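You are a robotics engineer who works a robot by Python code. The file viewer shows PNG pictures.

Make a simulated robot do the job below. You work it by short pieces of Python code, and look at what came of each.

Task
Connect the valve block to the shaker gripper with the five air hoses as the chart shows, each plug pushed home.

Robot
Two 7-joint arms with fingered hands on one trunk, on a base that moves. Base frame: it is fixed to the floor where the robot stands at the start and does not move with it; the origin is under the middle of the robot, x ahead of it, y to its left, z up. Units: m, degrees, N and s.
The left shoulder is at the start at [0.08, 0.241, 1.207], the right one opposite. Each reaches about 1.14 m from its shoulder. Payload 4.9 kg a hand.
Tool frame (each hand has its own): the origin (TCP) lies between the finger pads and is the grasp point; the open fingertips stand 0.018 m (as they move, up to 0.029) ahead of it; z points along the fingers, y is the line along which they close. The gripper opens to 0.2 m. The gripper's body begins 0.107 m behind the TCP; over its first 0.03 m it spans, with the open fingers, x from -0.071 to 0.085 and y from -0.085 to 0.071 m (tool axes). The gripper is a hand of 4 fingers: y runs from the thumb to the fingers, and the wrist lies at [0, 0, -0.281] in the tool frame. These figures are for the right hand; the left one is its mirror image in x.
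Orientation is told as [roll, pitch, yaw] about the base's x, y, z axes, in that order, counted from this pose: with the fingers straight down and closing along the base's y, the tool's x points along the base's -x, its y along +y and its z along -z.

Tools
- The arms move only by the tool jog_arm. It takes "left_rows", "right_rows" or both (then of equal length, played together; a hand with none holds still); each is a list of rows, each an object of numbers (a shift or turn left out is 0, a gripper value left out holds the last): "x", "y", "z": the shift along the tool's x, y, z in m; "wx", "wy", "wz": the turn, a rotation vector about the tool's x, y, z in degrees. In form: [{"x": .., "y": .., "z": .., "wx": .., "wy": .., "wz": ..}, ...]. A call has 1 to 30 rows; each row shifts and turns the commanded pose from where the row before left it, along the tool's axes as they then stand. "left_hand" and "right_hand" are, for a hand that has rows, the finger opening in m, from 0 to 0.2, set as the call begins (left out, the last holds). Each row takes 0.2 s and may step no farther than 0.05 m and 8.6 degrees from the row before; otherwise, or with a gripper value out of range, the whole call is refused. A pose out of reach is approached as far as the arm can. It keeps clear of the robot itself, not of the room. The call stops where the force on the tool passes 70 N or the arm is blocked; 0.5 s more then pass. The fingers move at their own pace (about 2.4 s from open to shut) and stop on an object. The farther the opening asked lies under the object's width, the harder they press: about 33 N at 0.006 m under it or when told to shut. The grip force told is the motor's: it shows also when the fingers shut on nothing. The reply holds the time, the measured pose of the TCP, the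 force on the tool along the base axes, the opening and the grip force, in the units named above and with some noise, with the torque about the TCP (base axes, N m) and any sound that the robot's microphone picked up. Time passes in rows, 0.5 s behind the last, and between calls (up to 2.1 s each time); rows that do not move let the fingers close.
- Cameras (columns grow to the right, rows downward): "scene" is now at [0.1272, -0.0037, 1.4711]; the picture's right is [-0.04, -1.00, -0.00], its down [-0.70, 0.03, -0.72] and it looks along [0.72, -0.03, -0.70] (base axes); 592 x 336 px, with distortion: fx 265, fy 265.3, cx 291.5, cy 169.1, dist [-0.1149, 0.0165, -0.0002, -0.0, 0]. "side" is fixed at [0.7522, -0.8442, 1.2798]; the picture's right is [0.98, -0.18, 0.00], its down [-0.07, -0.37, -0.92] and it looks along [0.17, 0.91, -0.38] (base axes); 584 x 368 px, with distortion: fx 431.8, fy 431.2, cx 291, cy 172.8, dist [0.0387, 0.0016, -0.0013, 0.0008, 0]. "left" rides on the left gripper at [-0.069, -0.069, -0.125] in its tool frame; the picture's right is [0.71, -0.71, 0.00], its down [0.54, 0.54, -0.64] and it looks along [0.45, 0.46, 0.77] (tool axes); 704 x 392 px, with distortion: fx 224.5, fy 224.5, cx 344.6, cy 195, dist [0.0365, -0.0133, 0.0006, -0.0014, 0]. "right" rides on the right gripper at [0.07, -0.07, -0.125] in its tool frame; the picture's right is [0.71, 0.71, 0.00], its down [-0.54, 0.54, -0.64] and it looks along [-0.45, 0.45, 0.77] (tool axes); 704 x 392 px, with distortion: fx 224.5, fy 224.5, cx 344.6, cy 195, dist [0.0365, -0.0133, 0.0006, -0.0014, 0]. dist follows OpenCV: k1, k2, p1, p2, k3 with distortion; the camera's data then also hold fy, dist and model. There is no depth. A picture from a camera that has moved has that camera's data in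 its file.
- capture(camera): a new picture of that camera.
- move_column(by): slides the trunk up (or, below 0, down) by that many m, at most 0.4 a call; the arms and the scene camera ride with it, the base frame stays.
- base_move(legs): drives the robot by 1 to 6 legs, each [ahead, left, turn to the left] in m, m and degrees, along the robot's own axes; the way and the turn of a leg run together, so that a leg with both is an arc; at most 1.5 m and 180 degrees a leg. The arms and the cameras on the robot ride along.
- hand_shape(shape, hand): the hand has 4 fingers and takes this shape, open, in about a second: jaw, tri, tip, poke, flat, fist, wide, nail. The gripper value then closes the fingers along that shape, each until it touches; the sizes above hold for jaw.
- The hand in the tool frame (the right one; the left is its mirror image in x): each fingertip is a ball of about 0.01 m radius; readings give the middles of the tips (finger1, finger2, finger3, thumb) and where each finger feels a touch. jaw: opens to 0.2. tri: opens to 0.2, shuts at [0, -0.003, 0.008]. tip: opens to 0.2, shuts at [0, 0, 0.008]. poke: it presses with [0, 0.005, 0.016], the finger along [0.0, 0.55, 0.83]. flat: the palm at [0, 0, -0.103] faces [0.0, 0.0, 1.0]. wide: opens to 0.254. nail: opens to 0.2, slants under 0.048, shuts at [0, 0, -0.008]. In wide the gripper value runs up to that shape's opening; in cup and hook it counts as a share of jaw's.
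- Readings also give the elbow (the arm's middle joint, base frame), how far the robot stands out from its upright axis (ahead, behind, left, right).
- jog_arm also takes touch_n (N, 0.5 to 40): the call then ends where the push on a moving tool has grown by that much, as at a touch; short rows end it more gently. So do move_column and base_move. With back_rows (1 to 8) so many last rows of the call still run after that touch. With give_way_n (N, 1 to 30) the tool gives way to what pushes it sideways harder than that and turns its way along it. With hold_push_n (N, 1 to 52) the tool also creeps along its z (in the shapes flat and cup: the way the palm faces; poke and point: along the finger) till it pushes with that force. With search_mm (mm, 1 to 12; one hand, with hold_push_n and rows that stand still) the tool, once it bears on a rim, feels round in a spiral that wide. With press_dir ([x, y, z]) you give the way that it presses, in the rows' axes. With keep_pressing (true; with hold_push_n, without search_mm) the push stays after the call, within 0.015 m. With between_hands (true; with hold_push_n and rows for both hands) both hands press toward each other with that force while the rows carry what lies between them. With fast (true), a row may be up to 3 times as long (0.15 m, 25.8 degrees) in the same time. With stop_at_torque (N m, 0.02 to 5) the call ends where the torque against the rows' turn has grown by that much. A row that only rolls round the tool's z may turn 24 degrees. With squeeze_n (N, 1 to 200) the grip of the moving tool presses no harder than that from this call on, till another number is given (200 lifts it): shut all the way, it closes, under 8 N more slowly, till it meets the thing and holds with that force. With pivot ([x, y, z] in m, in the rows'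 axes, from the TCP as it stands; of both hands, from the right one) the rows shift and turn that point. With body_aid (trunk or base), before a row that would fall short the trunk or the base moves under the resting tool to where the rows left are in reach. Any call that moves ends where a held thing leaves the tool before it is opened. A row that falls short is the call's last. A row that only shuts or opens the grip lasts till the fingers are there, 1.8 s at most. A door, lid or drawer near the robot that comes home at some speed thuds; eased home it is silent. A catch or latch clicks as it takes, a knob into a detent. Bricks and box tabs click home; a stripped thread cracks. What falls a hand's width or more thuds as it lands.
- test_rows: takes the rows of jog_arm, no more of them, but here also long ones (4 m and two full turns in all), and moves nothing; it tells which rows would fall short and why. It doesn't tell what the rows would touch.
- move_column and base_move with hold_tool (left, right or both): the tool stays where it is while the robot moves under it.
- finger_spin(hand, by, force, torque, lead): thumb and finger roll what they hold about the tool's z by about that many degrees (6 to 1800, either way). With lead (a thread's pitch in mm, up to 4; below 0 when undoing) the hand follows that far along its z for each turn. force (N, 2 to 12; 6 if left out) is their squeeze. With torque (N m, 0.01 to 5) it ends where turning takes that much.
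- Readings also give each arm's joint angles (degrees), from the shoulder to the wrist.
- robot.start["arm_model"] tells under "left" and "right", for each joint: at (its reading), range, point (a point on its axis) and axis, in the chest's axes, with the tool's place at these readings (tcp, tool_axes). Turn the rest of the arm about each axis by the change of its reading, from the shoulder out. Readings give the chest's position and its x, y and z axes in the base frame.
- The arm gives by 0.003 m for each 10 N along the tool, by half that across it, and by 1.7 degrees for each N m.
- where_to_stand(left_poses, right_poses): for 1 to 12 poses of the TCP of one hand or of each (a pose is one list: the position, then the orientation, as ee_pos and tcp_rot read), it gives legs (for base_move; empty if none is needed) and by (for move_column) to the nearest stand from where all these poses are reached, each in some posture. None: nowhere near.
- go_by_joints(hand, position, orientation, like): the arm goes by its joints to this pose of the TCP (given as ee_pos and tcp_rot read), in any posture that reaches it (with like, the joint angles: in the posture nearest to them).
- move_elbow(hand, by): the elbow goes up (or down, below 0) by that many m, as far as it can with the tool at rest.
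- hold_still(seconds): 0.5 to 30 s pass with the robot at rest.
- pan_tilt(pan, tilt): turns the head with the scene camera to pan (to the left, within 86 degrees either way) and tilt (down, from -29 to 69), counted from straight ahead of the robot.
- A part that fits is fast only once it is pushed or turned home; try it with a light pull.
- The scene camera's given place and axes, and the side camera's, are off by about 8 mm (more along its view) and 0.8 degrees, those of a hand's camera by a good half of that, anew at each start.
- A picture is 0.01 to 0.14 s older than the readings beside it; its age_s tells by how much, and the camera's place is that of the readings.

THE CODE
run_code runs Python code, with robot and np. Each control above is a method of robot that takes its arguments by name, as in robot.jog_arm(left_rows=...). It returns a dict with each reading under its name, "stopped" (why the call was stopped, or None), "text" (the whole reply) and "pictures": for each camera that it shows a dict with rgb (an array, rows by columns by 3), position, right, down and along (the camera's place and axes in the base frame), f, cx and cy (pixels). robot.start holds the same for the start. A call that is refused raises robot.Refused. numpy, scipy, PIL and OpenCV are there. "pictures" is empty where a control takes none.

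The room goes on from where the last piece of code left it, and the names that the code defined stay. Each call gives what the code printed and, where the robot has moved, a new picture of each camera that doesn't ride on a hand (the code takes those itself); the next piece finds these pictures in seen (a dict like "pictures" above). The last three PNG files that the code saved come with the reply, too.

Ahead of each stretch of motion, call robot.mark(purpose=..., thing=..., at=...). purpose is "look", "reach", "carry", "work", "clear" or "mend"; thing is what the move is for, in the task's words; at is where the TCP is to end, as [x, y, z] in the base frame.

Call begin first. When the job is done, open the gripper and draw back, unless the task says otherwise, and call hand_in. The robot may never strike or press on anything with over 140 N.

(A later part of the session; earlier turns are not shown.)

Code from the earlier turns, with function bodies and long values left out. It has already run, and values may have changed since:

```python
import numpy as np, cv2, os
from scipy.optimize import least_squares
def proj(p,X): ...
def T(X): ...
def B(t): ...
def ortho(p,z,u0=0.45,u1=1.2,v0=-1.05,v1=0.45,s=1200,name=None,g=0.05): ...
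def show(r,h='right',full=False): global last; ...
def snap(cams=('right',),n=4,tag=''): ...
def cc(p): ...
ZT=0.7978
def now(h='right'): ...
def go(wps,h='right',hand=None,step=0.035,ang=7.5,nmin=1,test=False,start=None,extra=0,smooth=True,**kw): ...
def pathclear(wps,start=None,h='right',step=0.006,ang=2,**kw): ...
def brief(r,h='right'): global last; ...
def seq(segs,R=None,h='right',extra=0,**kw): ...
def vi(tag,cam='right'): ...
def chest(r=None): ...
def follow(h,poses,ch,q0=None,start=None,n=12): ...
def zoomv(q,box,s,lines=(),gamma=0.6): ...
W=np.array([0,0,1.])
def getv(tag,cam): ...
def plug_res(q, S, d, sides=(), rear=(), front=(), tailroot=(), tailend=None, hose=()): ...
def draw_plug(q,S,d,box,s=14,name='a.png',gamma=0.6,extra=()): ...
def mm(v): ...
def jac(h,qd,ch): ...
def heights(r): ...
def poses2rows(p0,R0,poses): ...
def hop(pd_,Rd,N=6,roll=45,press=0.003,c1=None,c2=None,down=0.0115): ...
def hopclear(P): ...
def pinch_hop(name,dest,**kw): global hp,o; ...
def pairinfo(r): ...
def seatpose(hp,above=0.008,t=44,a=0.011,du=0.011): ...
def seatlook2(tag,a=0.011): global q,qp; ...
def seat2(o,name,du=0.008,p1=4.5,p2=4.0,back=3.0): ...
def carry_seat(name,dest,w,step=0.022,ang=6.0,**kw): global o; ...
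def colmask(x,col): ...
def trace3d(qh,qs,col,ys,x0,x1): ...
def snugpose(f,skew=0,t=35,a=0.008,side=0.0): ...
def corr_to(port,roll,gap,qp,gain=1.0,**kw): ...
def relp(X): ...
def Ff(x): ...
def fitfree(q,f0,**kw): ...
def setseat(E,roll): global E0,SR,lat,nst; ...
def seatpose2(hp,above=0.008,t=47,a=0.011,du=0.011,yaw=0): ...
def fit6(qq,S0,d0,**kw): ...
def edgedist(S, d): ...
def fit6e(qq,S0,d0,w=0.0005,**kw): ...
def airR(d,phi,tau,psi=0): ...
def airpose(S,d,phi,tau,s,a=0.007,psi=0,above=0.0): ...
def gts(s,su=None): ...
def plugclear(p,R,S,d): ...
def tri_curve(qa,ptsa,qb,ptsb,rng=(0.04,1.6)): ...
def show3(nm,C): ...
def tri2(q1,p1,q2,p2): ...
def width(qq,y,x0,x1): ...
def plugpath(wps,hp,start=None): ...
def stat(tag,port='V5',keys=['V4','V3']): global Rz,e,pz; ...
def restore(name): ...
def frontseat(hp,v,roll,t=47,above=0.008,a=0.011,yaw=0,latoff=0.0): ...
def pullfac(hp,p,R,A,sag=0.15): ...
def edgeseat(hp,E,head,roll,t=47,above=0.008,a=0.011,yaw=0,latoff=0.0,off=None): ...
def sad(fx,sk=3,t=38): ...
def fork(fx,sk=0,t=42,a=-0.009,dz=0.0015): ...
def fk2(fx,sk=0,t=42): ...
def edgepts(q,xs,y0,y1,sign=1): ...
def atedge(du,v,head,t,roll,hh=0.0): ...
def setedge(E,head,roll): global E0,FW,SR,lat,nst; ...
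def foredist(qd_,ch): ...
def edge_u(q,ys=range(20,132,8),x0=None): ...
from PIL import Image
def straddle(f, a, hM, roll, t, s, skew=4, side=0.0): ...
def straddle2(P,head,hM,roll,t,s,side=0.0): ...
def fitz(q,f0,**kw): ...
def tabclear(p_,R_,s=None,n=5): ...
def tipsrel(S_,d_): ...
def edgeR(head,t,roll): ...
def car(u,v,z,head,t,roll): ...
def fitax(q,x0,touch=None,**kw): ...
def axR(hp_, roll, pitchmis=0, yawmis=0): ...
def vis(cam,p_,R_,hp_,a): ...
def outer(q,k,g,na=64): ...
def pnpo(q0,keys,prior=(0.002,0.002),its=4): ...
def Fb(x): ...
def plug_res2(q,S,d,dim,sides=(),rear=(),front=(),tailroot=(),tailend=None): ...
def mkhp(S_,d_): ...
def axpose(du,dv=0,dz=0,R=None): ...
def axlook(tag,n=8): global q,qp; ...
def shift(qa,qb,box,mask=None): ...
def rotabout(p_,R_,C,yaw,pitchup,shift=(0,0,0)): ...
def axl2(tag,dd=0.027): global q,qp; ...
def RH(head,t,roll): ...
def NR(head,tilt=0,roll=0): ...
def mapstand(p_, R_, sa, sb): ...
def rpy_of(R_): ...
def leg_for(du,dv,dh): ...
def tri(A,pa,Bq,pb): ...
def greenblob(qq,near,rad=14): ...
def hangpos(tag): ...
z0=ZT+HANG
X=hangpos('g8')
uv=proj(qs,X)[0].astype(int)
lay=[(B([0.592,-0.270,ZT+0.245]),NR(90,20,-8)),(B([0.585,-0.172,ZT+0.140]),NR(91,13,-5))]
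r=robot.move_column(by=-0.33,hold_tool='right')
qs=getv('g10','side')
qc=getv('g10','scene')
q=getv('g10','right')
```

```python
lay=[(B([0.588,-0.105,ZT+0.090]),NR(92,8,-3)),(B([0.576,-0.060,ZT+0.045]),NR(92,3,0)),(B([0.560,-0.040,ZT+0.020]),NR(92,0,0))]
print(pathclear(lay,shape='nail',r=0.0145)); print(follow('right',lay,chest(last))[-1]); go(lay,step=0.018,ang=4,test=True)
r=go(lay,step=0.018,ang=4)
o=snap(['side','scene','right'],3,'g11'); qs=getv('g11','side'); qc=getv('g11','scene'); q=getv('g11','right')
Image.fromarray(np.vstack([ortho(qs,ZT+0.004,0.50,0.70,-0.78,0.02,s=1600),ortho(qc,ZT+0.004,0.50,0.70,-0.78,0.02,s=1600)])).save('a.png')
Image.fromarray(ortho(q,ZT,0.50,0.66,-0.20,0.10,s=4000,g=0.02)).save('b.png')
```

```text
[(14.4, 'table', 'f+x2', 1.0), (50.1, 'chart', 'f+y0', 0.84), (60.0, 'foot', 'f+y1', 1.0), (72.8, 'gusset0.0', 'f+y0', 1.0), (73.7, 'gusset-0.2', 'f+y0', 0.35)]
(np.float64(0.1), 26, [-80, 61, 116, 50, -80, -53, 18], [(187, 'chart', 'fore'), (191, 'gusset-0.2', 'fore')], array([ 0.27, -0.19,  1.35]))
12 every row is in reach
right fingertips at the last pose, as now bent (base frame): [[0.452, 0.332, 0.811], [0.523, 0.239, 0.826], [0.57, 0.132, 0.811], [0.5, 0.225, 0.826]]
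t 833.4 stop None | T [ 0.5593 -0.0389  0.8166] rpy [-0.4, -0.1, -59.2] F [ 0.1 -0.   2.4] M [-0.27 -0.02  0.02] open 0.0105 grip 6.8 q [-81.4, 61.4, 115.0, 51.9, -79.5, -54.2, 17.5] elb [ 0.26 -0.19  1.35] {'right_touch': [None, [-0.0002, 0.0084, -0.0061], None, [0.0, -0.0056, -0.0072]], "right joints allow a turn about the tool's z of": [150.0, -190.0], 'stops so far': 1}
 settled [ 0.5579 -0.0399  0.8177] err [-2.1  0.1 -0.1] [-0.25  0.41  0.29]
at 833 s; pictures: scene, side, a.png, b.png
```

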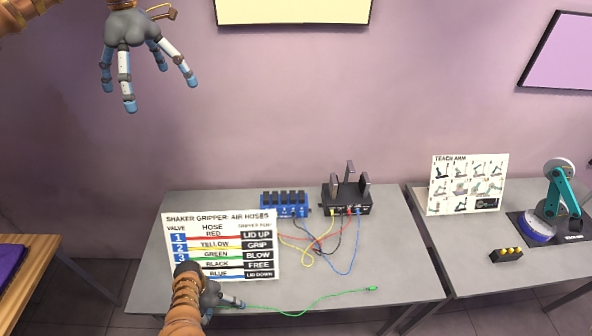

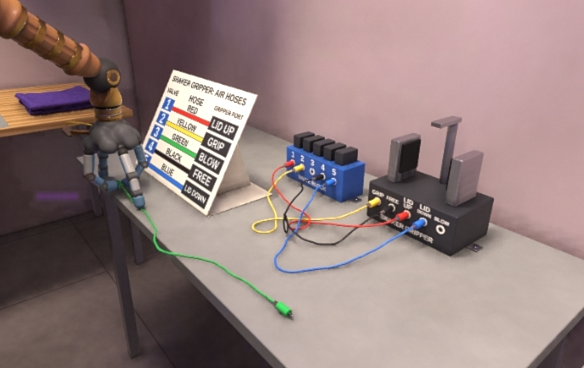

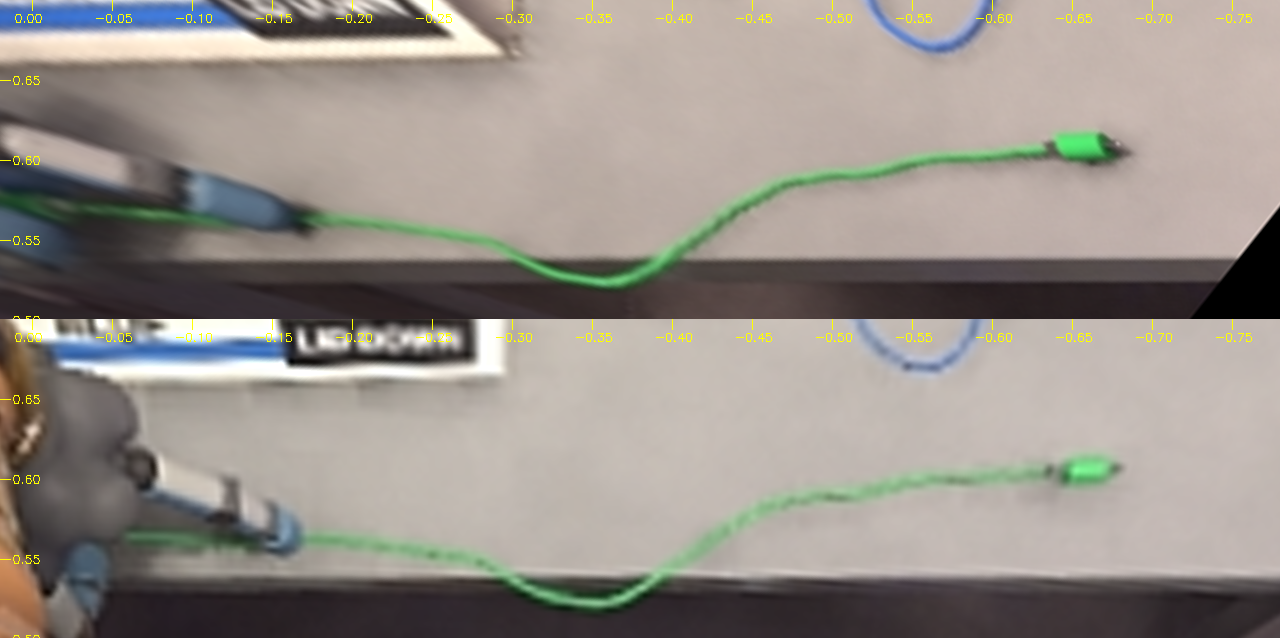

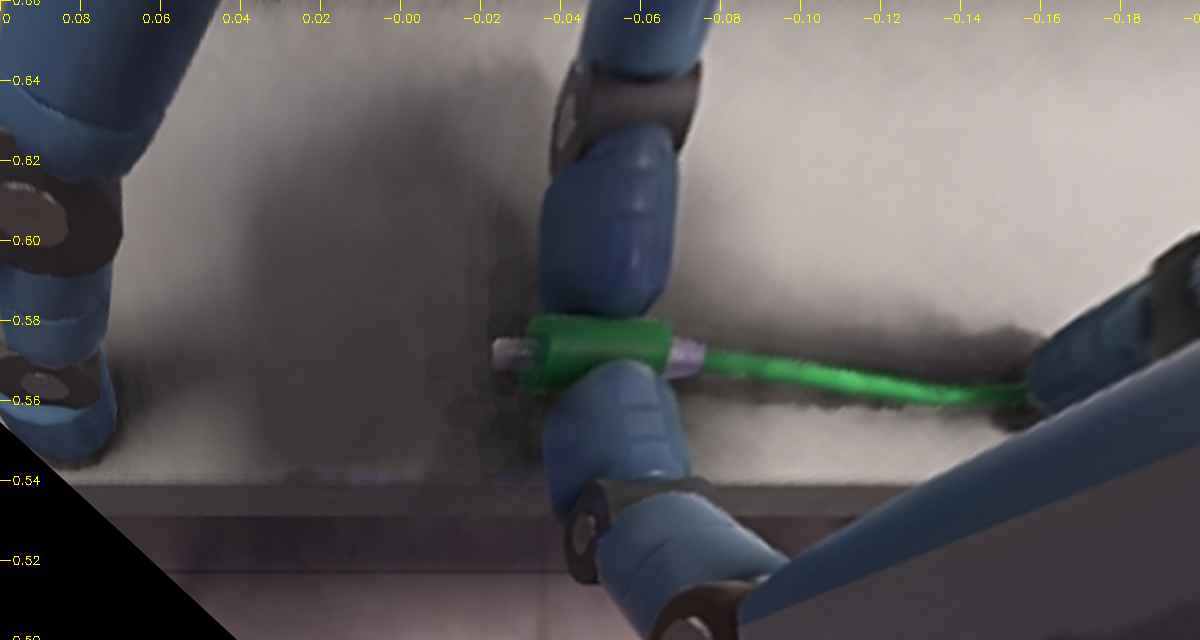

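```python
import inspect
S=snap(('right','scene','side'),n=4,tag='gB_hold')
from PIL import Image
for c in ['right','scene','side']:
    im=Image.fromarray(S[c]['rgb']); im.resize((im.width*2,im.height*2),Image.LANCZOS).save(f'/tmp/{c}.png')
p,R=now('right'); print(T(p),rpy_of(R)); print(last['text'])
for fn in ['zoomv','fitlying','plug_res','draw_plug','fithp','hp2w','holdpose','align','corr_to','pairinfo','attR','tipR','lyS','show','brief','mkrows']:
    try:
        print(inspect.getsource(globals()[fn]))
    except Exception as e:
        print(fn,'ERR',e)
```

```text
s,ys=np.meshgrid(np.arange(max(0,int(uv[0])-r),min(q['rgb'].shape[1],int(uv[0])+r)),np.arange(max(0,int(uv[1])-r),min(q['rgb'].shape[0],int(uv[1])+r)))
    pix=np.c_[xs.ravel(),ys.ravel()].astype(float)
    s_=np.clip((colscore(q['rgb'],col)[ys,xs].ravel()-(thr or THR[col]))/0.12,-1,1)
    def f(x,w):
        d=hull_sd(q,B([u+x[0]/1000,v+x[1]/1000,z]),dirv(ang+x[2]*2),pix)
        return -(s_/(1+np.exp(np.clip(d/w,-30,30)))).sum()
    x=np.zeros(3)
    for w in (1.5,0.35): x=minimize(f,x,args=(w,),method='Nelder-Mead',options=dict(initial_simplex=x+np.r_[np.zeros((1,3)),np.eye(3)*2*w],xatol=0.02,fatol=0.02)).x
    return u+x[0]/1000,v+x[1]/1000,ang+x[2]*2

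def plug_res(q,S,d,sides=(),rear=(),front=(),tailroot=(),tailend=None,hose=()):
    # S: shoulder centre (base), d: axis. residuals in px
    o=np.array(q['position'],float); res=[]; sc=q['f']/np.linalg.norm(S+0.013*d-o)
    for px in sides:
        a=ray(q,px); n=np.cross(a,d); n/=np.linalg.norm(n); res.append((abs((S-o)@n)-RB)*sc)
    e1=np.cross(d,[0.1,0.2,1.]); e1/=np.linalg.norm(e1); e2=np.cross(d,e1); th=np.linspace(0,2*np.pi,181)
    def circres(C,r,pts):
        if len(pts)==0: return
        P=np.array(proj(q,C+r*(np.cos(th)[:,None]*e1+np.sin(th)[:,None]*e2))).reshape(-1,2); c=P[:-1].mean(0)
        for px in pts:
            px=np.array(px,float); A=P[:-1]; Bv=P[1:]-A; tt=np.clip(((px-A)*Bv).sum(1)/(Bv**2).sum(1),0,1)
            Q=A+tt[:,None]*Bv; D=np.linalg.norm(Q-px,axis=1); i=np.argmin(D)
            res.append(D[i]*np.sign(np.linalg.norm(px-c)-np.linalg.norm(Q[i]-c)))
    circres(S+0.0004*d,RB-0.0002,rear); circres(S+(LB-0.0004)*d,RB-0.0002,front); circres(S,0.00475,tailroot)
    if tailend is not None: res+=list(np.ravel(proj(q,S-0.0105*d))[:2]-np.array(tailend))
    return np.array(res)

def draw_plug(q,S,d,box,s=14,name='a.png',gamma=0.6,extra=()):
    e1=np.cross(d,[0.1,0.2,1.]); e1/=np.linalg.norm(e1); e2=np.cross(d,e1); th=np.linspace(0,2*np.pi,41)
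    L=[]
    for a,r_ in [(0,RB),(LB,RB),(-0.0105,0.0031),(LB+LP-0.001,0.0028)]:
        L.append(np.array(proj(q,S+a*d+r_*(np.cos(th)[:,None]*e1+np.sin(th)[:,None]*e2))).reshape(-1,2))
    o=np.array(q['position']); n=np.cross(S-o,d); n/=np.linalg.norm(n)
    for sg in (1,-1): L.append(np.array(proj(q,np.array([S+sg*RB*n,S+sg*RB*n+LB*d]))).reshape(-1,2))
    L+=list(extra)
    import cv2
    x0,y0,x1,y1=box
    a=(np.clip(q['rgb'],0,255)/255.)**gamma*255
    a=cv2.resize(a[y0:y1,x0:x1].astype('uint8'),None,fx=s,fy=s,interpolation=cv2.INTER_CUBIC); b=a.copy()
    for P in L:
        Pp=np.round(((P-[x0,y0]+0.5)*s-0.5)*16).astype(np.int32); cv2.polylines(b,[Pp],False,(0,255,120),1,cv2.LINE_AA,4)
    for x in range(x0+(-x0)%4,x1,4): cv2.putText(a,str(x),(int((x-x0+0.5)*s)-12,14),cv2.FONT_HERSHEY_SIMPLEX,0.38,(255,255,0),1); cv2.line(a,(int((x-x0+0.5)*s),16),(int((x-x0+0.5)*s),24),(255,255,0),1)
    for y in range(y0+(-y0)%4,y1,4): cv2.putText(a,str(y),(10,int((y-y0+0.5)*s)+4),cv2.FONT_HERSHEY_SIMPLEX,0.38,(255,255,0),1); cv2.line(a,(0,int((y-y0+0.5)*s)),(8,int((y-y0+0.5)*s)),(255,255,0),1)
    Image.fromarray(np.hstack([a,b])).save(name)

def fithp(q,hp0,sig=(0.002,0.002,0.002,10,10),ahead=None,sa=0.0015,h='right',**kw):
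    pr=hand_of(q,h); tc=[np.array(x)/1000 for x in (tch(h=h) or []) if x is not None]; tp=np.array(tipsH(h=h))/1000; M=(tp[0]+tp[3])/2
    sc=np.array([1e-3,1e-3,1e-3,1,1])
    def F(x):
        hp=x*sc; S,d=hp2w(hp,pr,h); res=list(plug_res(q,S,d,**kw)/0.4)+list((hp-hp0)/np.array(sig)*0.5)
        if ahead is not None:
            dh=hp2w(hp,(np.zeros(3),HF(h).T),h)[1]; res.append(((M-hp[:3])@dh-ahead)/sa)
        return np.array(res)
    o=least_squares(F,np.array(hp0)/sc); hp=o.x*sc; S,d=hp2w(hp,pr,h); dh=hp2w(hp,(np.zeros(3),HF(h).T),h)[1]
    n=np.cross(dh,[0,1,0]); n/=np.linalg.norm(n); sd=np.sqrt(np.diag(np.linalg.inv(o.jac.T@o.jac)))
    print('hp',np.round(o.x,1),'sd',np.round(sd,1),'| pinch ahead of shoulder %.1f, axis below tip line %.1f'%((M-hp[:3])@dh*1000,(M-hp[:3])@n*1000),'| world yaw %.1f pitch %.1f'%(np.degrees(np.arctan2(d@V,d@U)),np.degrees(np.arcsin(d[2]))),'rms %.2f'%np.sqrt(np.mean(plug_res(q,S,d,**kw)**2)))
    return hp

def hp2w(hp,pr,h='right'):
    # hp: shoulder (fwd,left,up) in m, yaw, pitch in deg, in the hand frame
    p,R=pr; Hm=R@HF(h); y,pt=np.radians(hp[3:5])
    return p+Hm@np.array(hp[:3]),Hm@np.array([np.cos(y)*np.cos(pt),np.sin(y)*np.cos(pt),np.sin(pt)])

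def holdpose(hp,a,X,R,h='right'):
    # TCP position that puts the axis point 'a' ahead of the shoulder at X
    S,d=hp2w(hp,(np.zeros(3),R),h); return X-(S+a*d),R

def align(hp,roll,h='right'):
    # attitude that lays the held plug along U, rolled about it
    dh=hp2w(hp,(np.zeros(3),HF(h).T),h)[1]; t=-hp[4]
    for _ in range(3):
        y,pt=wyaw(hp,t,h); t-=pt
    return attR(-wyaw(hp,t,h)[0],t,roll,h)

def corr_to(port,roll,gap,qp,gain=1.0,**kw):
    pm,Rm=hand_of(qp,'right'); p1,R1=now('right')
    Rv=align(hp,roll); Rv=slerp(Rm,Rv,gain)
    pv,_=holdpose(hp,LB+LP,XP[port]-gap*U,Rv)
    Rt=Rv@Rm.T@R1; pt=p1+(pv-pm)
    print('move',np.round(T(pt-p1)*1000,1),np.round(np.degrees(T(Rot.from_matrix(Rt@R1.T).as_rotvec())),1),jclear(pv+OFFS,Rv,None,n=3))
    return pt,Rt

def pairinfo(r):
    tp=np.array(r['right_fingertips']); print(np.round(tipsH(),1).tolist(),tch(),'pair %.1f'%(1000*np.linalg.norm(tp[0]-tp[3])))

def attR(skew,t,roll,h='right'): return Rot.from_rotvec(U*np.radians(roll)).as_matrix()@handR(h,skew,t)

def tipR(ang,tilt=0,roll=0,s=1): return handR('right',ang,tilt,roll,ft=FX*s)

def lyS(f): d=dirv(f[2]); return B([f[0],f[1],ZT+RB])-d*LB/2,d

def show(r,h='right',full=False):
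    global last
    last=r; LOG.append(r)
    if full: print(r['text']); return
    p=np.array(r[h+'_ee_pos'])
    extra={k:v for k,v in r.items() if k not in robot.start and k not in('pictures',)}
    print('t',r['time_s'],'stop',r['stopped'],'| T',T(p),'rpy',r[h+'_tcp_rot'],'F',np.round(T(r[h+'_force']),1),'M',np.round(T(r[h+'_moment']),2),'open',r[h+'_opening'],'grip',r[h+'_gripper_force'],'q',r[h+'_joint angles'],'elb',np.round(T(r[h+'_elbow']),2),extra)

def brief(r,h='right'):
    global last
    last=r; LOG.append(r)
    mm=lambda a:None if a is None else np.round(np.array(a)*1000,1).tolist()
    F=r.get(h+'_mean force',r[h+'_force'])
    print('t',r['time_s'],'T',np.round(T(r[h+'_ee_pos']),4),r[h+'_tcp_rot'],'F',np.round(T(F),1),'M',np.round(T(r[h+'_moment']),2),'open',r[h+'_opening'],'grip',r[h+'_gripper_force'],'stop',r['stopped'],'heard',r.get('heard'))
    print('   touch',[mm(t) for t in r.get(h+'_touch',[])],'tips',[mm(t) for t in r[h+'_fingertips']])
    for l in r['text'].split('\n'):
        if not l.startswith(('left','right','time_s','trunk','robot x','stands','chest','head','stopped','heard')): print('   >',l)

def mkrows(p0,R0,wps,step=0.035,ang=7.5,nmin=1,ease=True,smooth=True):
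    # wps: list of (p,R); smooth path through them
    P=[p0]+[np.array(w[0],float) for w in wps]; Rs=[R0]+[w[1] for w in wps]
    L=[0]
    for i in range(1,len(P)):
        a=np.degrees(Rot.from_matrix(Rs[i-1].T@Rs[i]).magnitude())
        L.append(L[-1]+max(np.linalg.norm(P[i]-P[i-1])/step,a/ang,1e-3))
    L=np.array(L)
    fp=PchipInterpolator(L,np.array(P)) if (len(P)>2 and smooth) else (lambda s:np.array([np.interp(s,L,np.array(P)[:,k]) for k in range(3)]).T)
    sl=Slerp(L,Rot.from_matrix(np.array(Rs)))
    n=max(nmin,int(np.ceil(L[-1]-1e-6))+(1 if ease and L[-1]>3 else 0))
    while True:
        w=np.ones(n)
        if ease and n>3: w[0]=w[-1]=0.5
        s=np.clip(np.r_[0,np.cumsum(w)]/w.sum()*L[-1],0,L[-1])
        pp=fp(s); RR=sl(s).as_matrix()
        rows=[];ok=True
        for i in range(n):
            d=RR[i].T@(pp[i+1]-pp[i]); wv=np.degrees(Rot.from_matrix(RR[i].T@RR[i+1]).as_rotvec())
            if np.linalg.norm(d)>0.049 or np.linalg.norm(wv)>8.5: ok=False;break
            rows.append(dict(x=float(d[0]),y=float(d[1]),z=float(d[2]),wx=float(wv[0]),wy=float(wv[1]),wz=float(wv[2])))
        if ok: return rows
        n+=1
at 833 s; pictures: right.png, scene.png, side.png
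```

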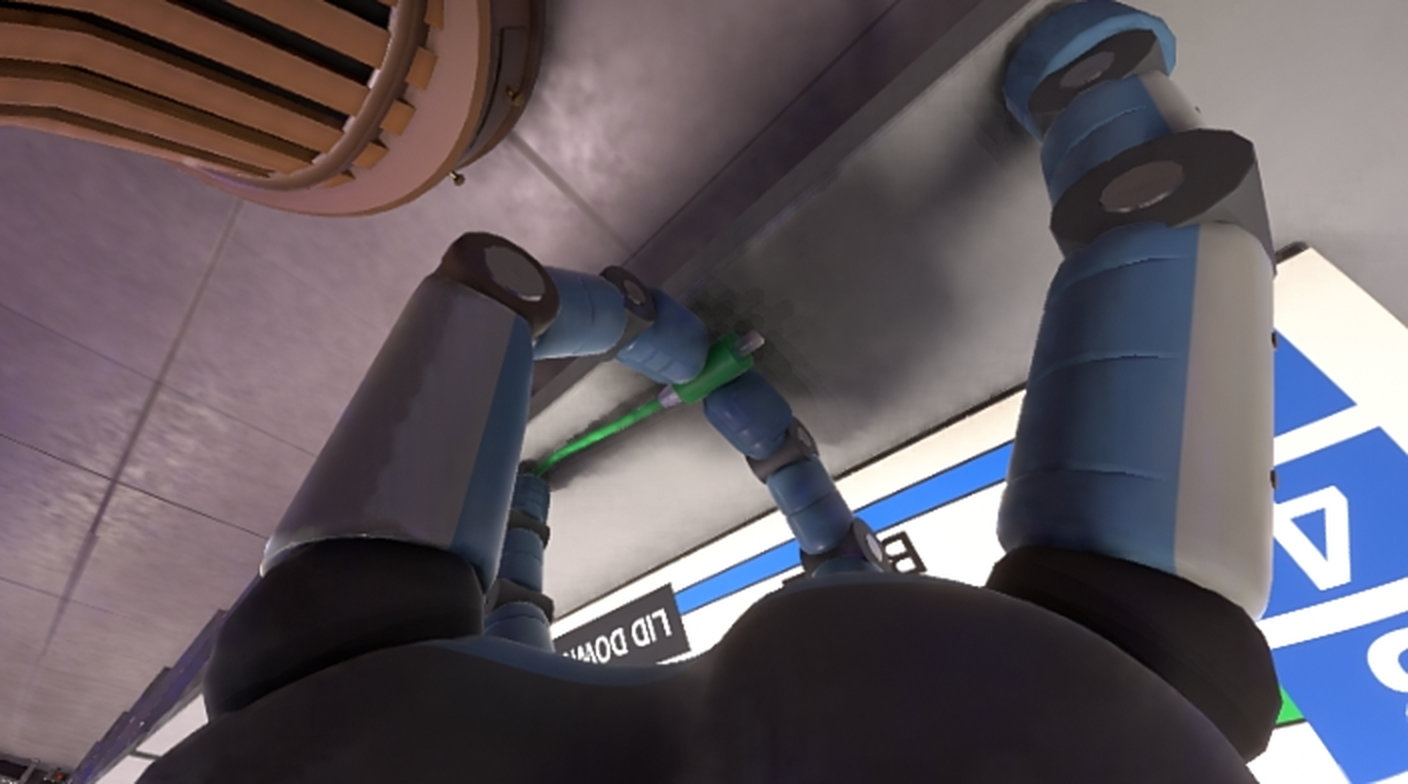

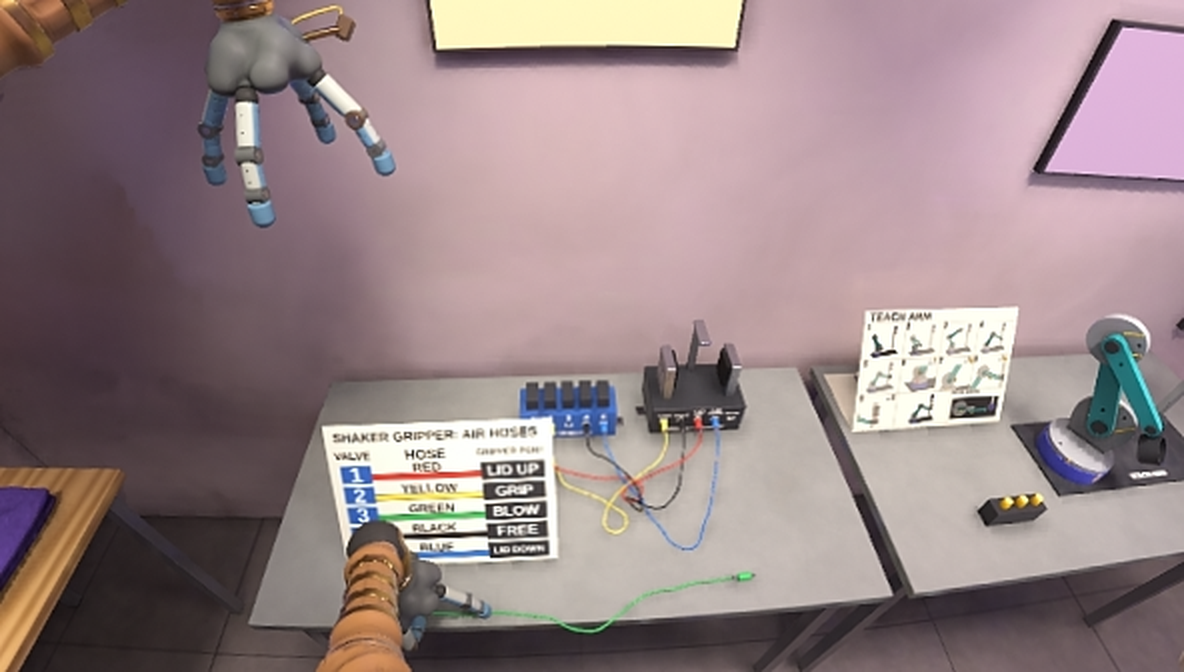

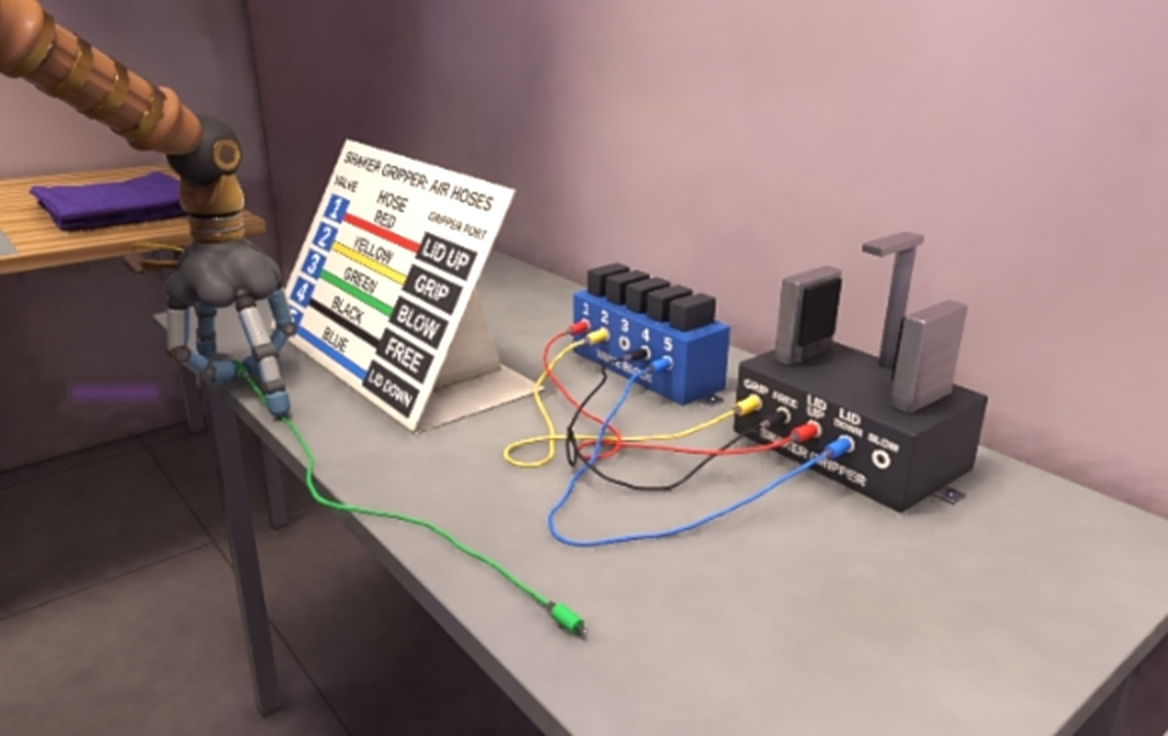

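```python
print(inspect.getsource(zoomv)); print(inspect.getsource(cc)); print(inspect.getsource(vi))
q=getv('gB_hold','right')
p,R=now('right'); print(T(p),rpy_of(R)); print(last['text'][:1500])
for k in range(432,442):
    nm='code%d'%k
import linecache
ks=sorted([k for k in linecache.cache if k.startswith('code')],key=lambda s:int(s[4:]))
print(ks[-8:])
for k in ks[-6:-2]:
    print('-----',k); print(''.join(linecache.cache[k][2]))
```

```text
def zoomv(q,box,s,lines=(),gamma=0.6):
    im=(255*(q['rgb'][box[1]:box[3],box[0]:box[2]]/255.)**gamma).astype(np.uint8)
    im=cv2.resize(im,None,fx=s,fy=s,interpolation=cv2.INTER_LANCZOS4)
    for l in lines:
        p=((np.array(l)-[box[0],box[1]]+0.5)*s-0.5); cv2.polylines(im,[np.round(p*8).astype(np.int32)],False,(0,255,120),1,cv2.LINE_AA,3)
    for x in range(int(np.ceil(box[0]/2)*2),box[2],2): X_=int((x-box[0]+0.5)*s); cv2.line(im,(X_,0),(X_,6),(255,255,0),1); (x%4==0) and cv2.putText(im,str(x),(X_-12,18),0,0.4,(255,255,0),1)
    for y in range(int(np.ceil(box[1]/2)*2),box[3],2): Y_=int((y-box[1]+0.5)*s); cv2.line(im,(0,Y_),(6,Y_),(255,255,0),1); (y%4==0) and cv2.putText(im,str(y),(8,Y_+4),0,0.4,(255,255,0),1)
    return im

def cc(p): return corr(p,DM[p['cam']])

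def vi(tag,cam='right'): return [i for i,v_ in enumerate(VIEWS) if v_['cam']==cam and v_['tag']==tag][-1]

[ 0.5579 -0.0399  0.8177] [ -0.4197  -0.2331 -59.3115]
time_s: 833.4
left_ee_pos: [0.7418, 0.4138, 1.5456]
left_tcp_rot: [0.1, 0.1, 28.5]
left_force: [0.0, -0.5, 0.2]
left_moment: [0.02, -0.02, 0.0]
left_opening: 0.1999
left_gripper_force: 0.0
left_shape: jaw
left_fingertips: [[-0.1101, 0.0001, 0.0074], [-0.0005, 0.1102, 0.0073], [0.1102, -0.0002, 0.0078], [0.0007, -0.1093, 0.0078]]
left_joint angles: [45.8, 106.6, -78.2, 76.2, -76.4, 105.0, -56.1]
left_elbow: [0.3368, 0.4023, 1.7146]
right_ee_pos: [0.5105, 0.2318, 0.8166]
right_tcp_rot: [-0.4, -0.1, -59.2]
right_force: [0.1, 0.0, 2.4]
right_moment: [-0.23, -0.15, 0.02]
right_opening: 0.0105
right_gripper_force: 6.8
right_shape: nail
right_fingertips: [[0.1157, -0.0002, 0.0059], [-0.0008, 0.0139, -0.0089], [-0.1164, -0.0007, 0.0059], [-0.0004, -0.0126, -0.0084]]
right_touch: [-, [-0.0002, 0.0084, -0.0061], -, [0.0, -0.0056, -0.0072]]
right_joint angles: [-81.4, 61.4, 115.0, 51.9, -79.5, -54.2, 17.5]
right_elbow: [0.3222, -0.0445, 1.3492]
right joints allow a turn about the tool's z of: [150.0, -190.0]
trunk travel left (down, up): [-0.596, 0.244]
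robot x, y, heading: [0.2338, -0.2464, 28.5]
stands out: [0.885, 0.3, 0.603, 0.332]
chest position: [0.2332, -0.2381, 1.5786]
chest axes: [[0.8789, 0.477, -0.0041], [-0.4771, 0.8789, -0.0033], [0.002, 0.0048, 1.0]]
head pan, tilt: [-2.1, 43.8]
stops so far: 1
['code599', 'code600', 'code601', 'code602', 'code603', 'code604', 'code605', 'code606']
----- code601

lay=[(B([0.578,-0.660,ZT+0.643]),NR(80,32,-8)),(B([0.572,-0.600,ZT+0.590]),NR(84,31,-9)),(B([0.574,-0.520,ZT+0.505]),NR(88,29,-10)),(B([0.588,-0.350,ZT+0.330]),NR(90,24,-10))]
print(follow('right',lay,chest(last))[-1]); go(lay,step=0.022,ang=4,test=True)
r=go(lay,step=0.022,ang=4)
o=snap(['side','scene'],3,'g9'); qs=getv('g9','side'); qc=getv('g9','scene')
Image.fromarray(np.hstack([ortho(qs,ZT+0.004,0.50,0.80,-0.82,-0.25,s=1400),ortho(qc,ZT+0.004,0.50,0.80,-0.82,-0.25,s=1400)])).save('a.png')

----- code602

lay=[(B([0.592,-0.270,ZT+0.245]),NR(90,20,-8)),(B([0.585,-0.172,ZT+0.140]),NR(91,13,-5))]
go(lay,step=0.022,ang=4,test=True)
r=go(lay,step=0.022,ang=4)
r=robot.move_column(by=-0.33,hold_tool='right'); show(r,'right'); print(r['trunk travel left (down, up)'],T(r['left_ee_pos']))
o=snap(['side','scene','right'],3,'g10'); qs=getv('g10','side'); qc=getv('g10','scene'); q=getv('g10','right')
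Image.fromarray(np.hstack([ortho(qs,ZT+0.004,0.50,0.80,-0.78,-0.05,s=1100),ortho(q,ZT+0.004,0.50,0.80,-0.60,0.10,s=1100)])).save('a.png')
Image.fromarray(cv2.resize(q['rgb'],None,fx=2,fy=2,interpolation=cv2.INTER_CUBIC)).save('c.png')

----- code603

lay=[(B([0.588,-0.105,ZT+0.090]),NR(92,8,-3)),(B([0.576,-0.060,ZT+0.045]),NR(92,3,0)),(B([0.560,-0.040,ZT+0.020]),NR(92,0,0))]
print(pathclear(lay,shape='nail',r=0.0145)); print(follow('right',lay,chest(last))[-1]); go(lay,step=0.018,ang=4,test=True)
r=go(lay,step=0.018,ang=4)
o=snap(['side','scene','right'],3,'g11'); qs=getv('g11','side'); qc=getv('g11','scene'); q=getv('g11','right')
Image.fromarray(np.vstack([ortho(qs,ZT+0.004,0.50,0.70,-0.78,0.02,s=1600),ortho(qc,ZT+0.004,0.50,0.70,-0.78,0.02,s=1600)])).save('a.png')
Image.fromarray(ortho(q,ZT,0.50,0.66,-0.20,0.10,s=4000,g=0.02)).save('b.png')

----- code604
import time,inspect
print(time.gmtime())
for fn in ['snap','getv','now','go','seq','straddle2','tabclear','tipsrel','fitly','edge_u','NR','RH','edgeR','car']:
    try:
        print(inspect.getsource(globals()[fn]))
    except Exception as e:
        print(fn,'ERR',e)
at 833 s; pictures: none, as the robot has not moved
```

```python
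q=getv('gB_hold','right'); qs=getv('gB_hold','side'); qc=getv('gB_hold','scene')
Image.fromarray(ortho(q,ZT,0.50,0.62,-0.18,0.10,s=5000,g=0.02)).save('a.png')
Image.fromarray(zoomv(q,(316,156,396,216),14)).save('b.png')
Image.fromarray(np.vstack([ortho(qs,ZT+0.002,0.50,0.70,-0.78,0.02,s=1600),ortho(qc,ZT+0.002,0.50,0.70,-0.78,0.02,s=1600)])).save('c.png')
```

```text
at 833 s; pictures: a.png, b.png, c.png
```

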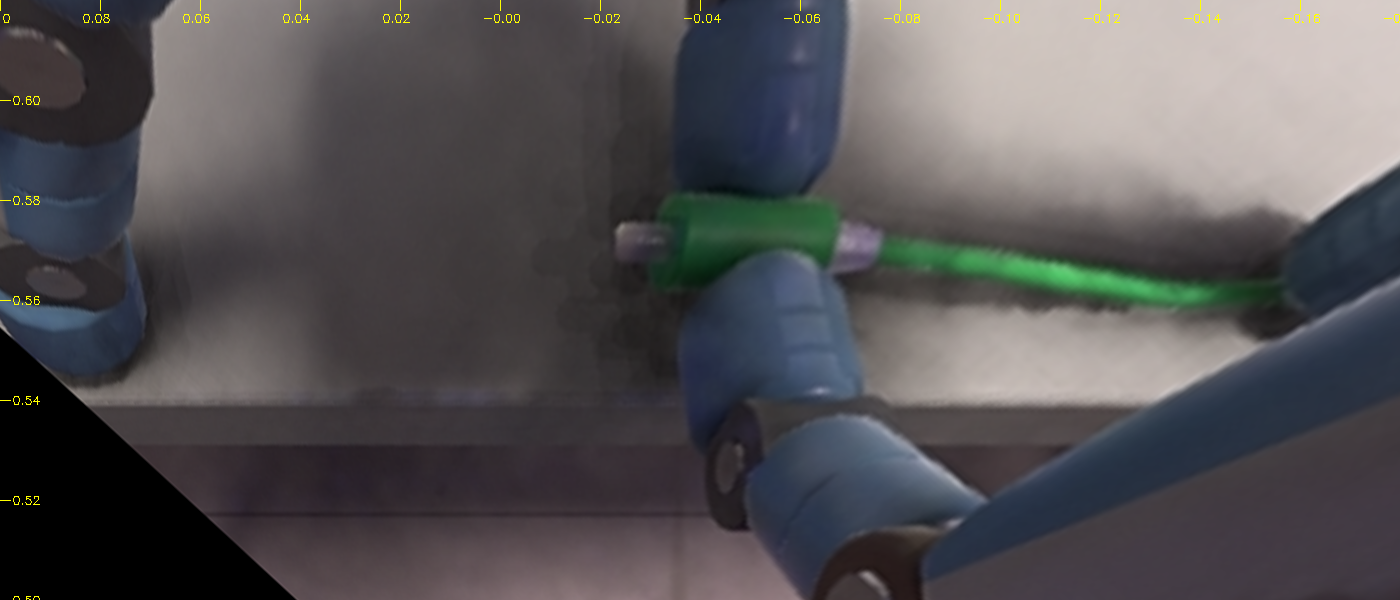

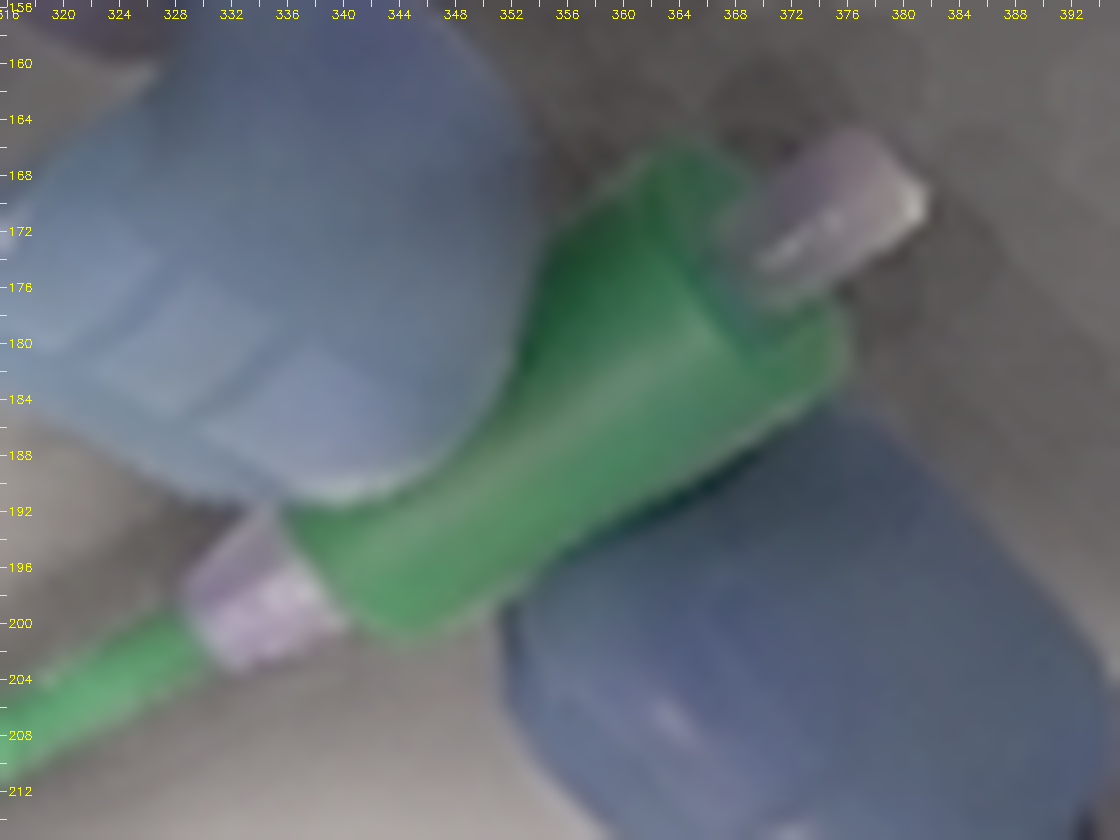

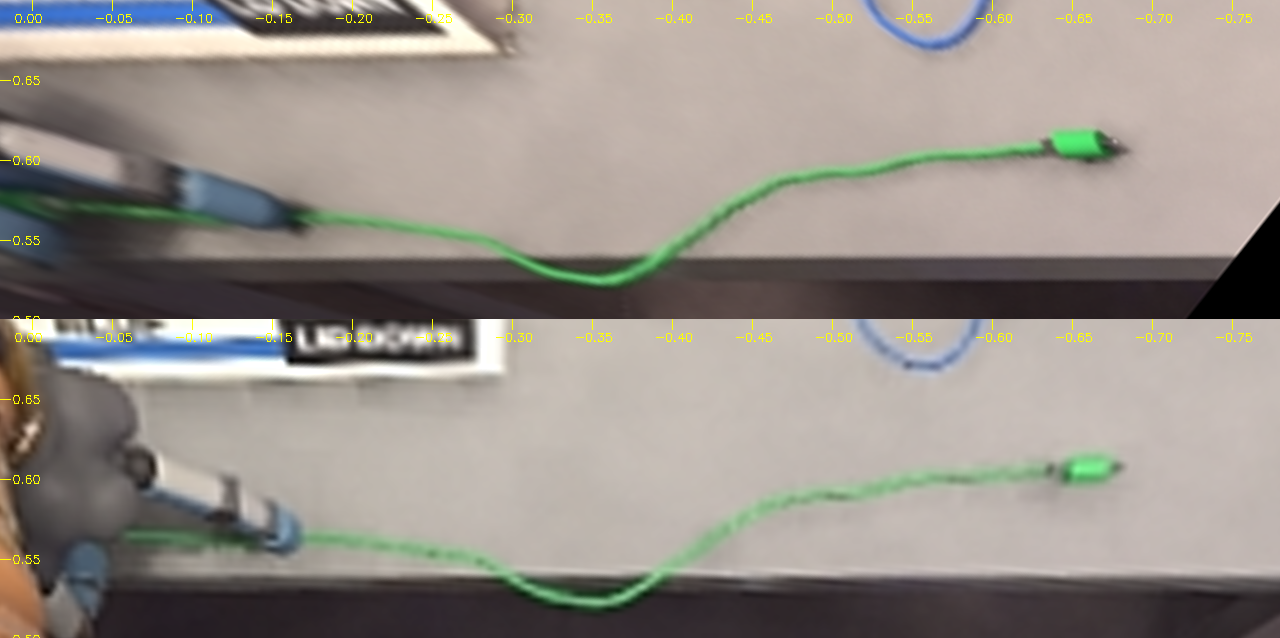

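```python
kw=dict(sides=[(358,169.3),(355,171.8),(360,192),(352,197.2),(370,186.2)],front=[(364,165.6),(367,166.8),(376.2,180),(375,183)],rear=[(344,201.2),(341,200),(336.5,193)])
p,R=now('right')
def F(x):
    S_=B(np.array(x[:3])/1000); d=B([np.cos(np.radians(x[3]))*np.cos(np.radians(x[4])),np.sin(np.radians(x[3]))*np.cos(np.radians(x[4])),np.sin(np.radians(x[4]))])
    M=p+R@np.array([-0.0006,0.0007,-0.0086])
    return np.r_[plug_res(q,S_,d,**kw)/0.4,((M-S_)@np.cross(d,W))*1000/0.7]
o=least_squares(F,[558,-50,822,90,0]); print(np.round(o.x,1),np.round(o.fun,1), np.round(np.sqrt(np.diag(np.linalg.inv(o.jac.T@o.jac))),1))
x=o.x; S_=B(np.array(x[:3])/1000); d=B([np.cos(np.radians(x[3]))*np.cos(np.radians(x[4])),np.sin(np.radians(x[3]))*np.cos(np.radians(x[4])),np.sin(np.radians(x[4]))])
draw_plug(q,S_,d,(322,158,388,210),s=10,name='a.png')
print(T(p),[np.round(T(p+R@np.array(t_)),4) for t_ in last['right_fingertips']])
```

```text
[557.5 -50.2 820.   87.4  -0. ] [ 0.3 -0.6 -1.2 -0.8 -0.3  0.5  1.6 -0.3  0.3 -0.2  1.8  0.3  1.1] [1.  0.4 1.4 3.7 5.2]
[ 0.5579 -0.0399  0.8177] [array([0.553 , 0.0757, 0.8113]), array([ 0.5719, -0.0401,  0.8265]), array([ 0.5618, -0.1562,  0.8123]), array([ 0.5454, -0.0407,  0.8262])]
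at 833 s; pictures: a.png
```

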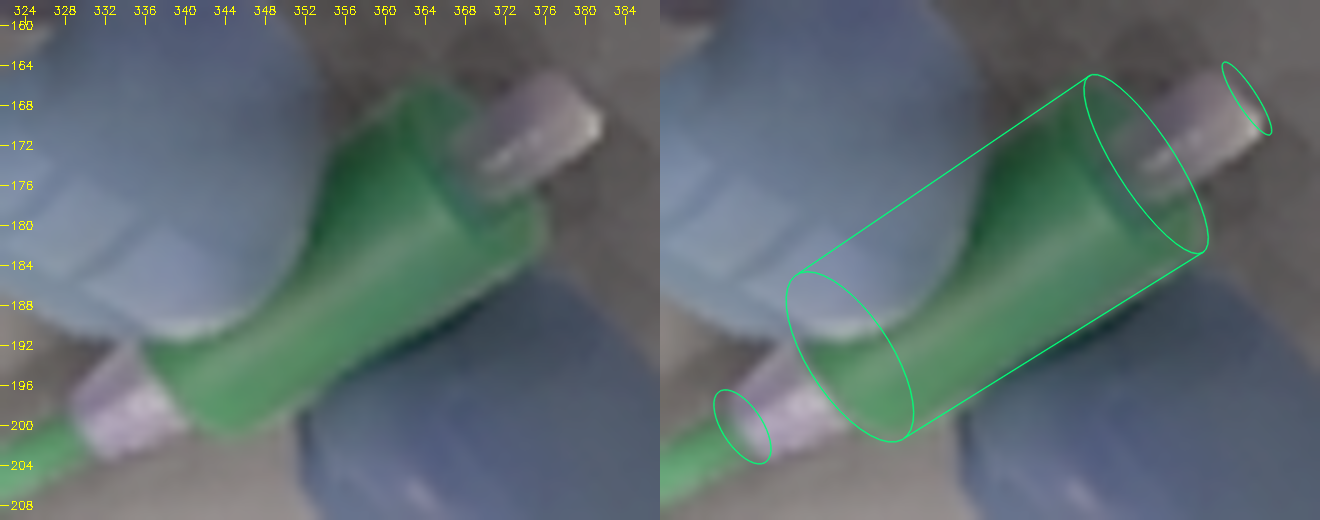

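```python
robot.mark(purpose='carry',thing='green hose plug',at=B([0.552,-0.040,0.802]).tolist())
r=seq([((-5.5,0,-9),3,(0,0,2.5)),((0,0,-7),3)],touch_n=8)
o=snap(['right','side'],3,'g12'); q=getv('g12','right'); qs=getv('g12','side')
Image.fromarray(ortho(q,ZT+0.006,0.50,0.62,-0.18,0.10,s=5000,g=0.02)).save('a.png')
Image.fromarray(ortho(qs,ZT+0.002,0.50,0.70,-0.78,0.02,s=1600)).save('b.png')
```

```text
t 834.7 T [ 0.557  -0.0395  0.8156] [-0.3, -0.9, -57.9] F [-0.4 -0.3  3.7] M [-0.14 -0.   -0.07] open 0.0105 grip 7.2 stop stopped in row 4 (right hand): the force on the tool changed by as much as was asked; the commanded pose now lies on the row's line, as far along as the tool got heard None
   touch [[116.6, 0.5, 14.5], [-0.7, 8.3, -5.7], None, [0.0, -6.1, -7.2]] tips [[117.2, 0.9, 4.6], [-0.8, 13.9, -8.9], [-116.4, -0.7, 5.9], [-0.4, -12.6, -8.4]]
   > stops so far: 1
at 835 s; pictures: scene, side, a.png, b.png
```

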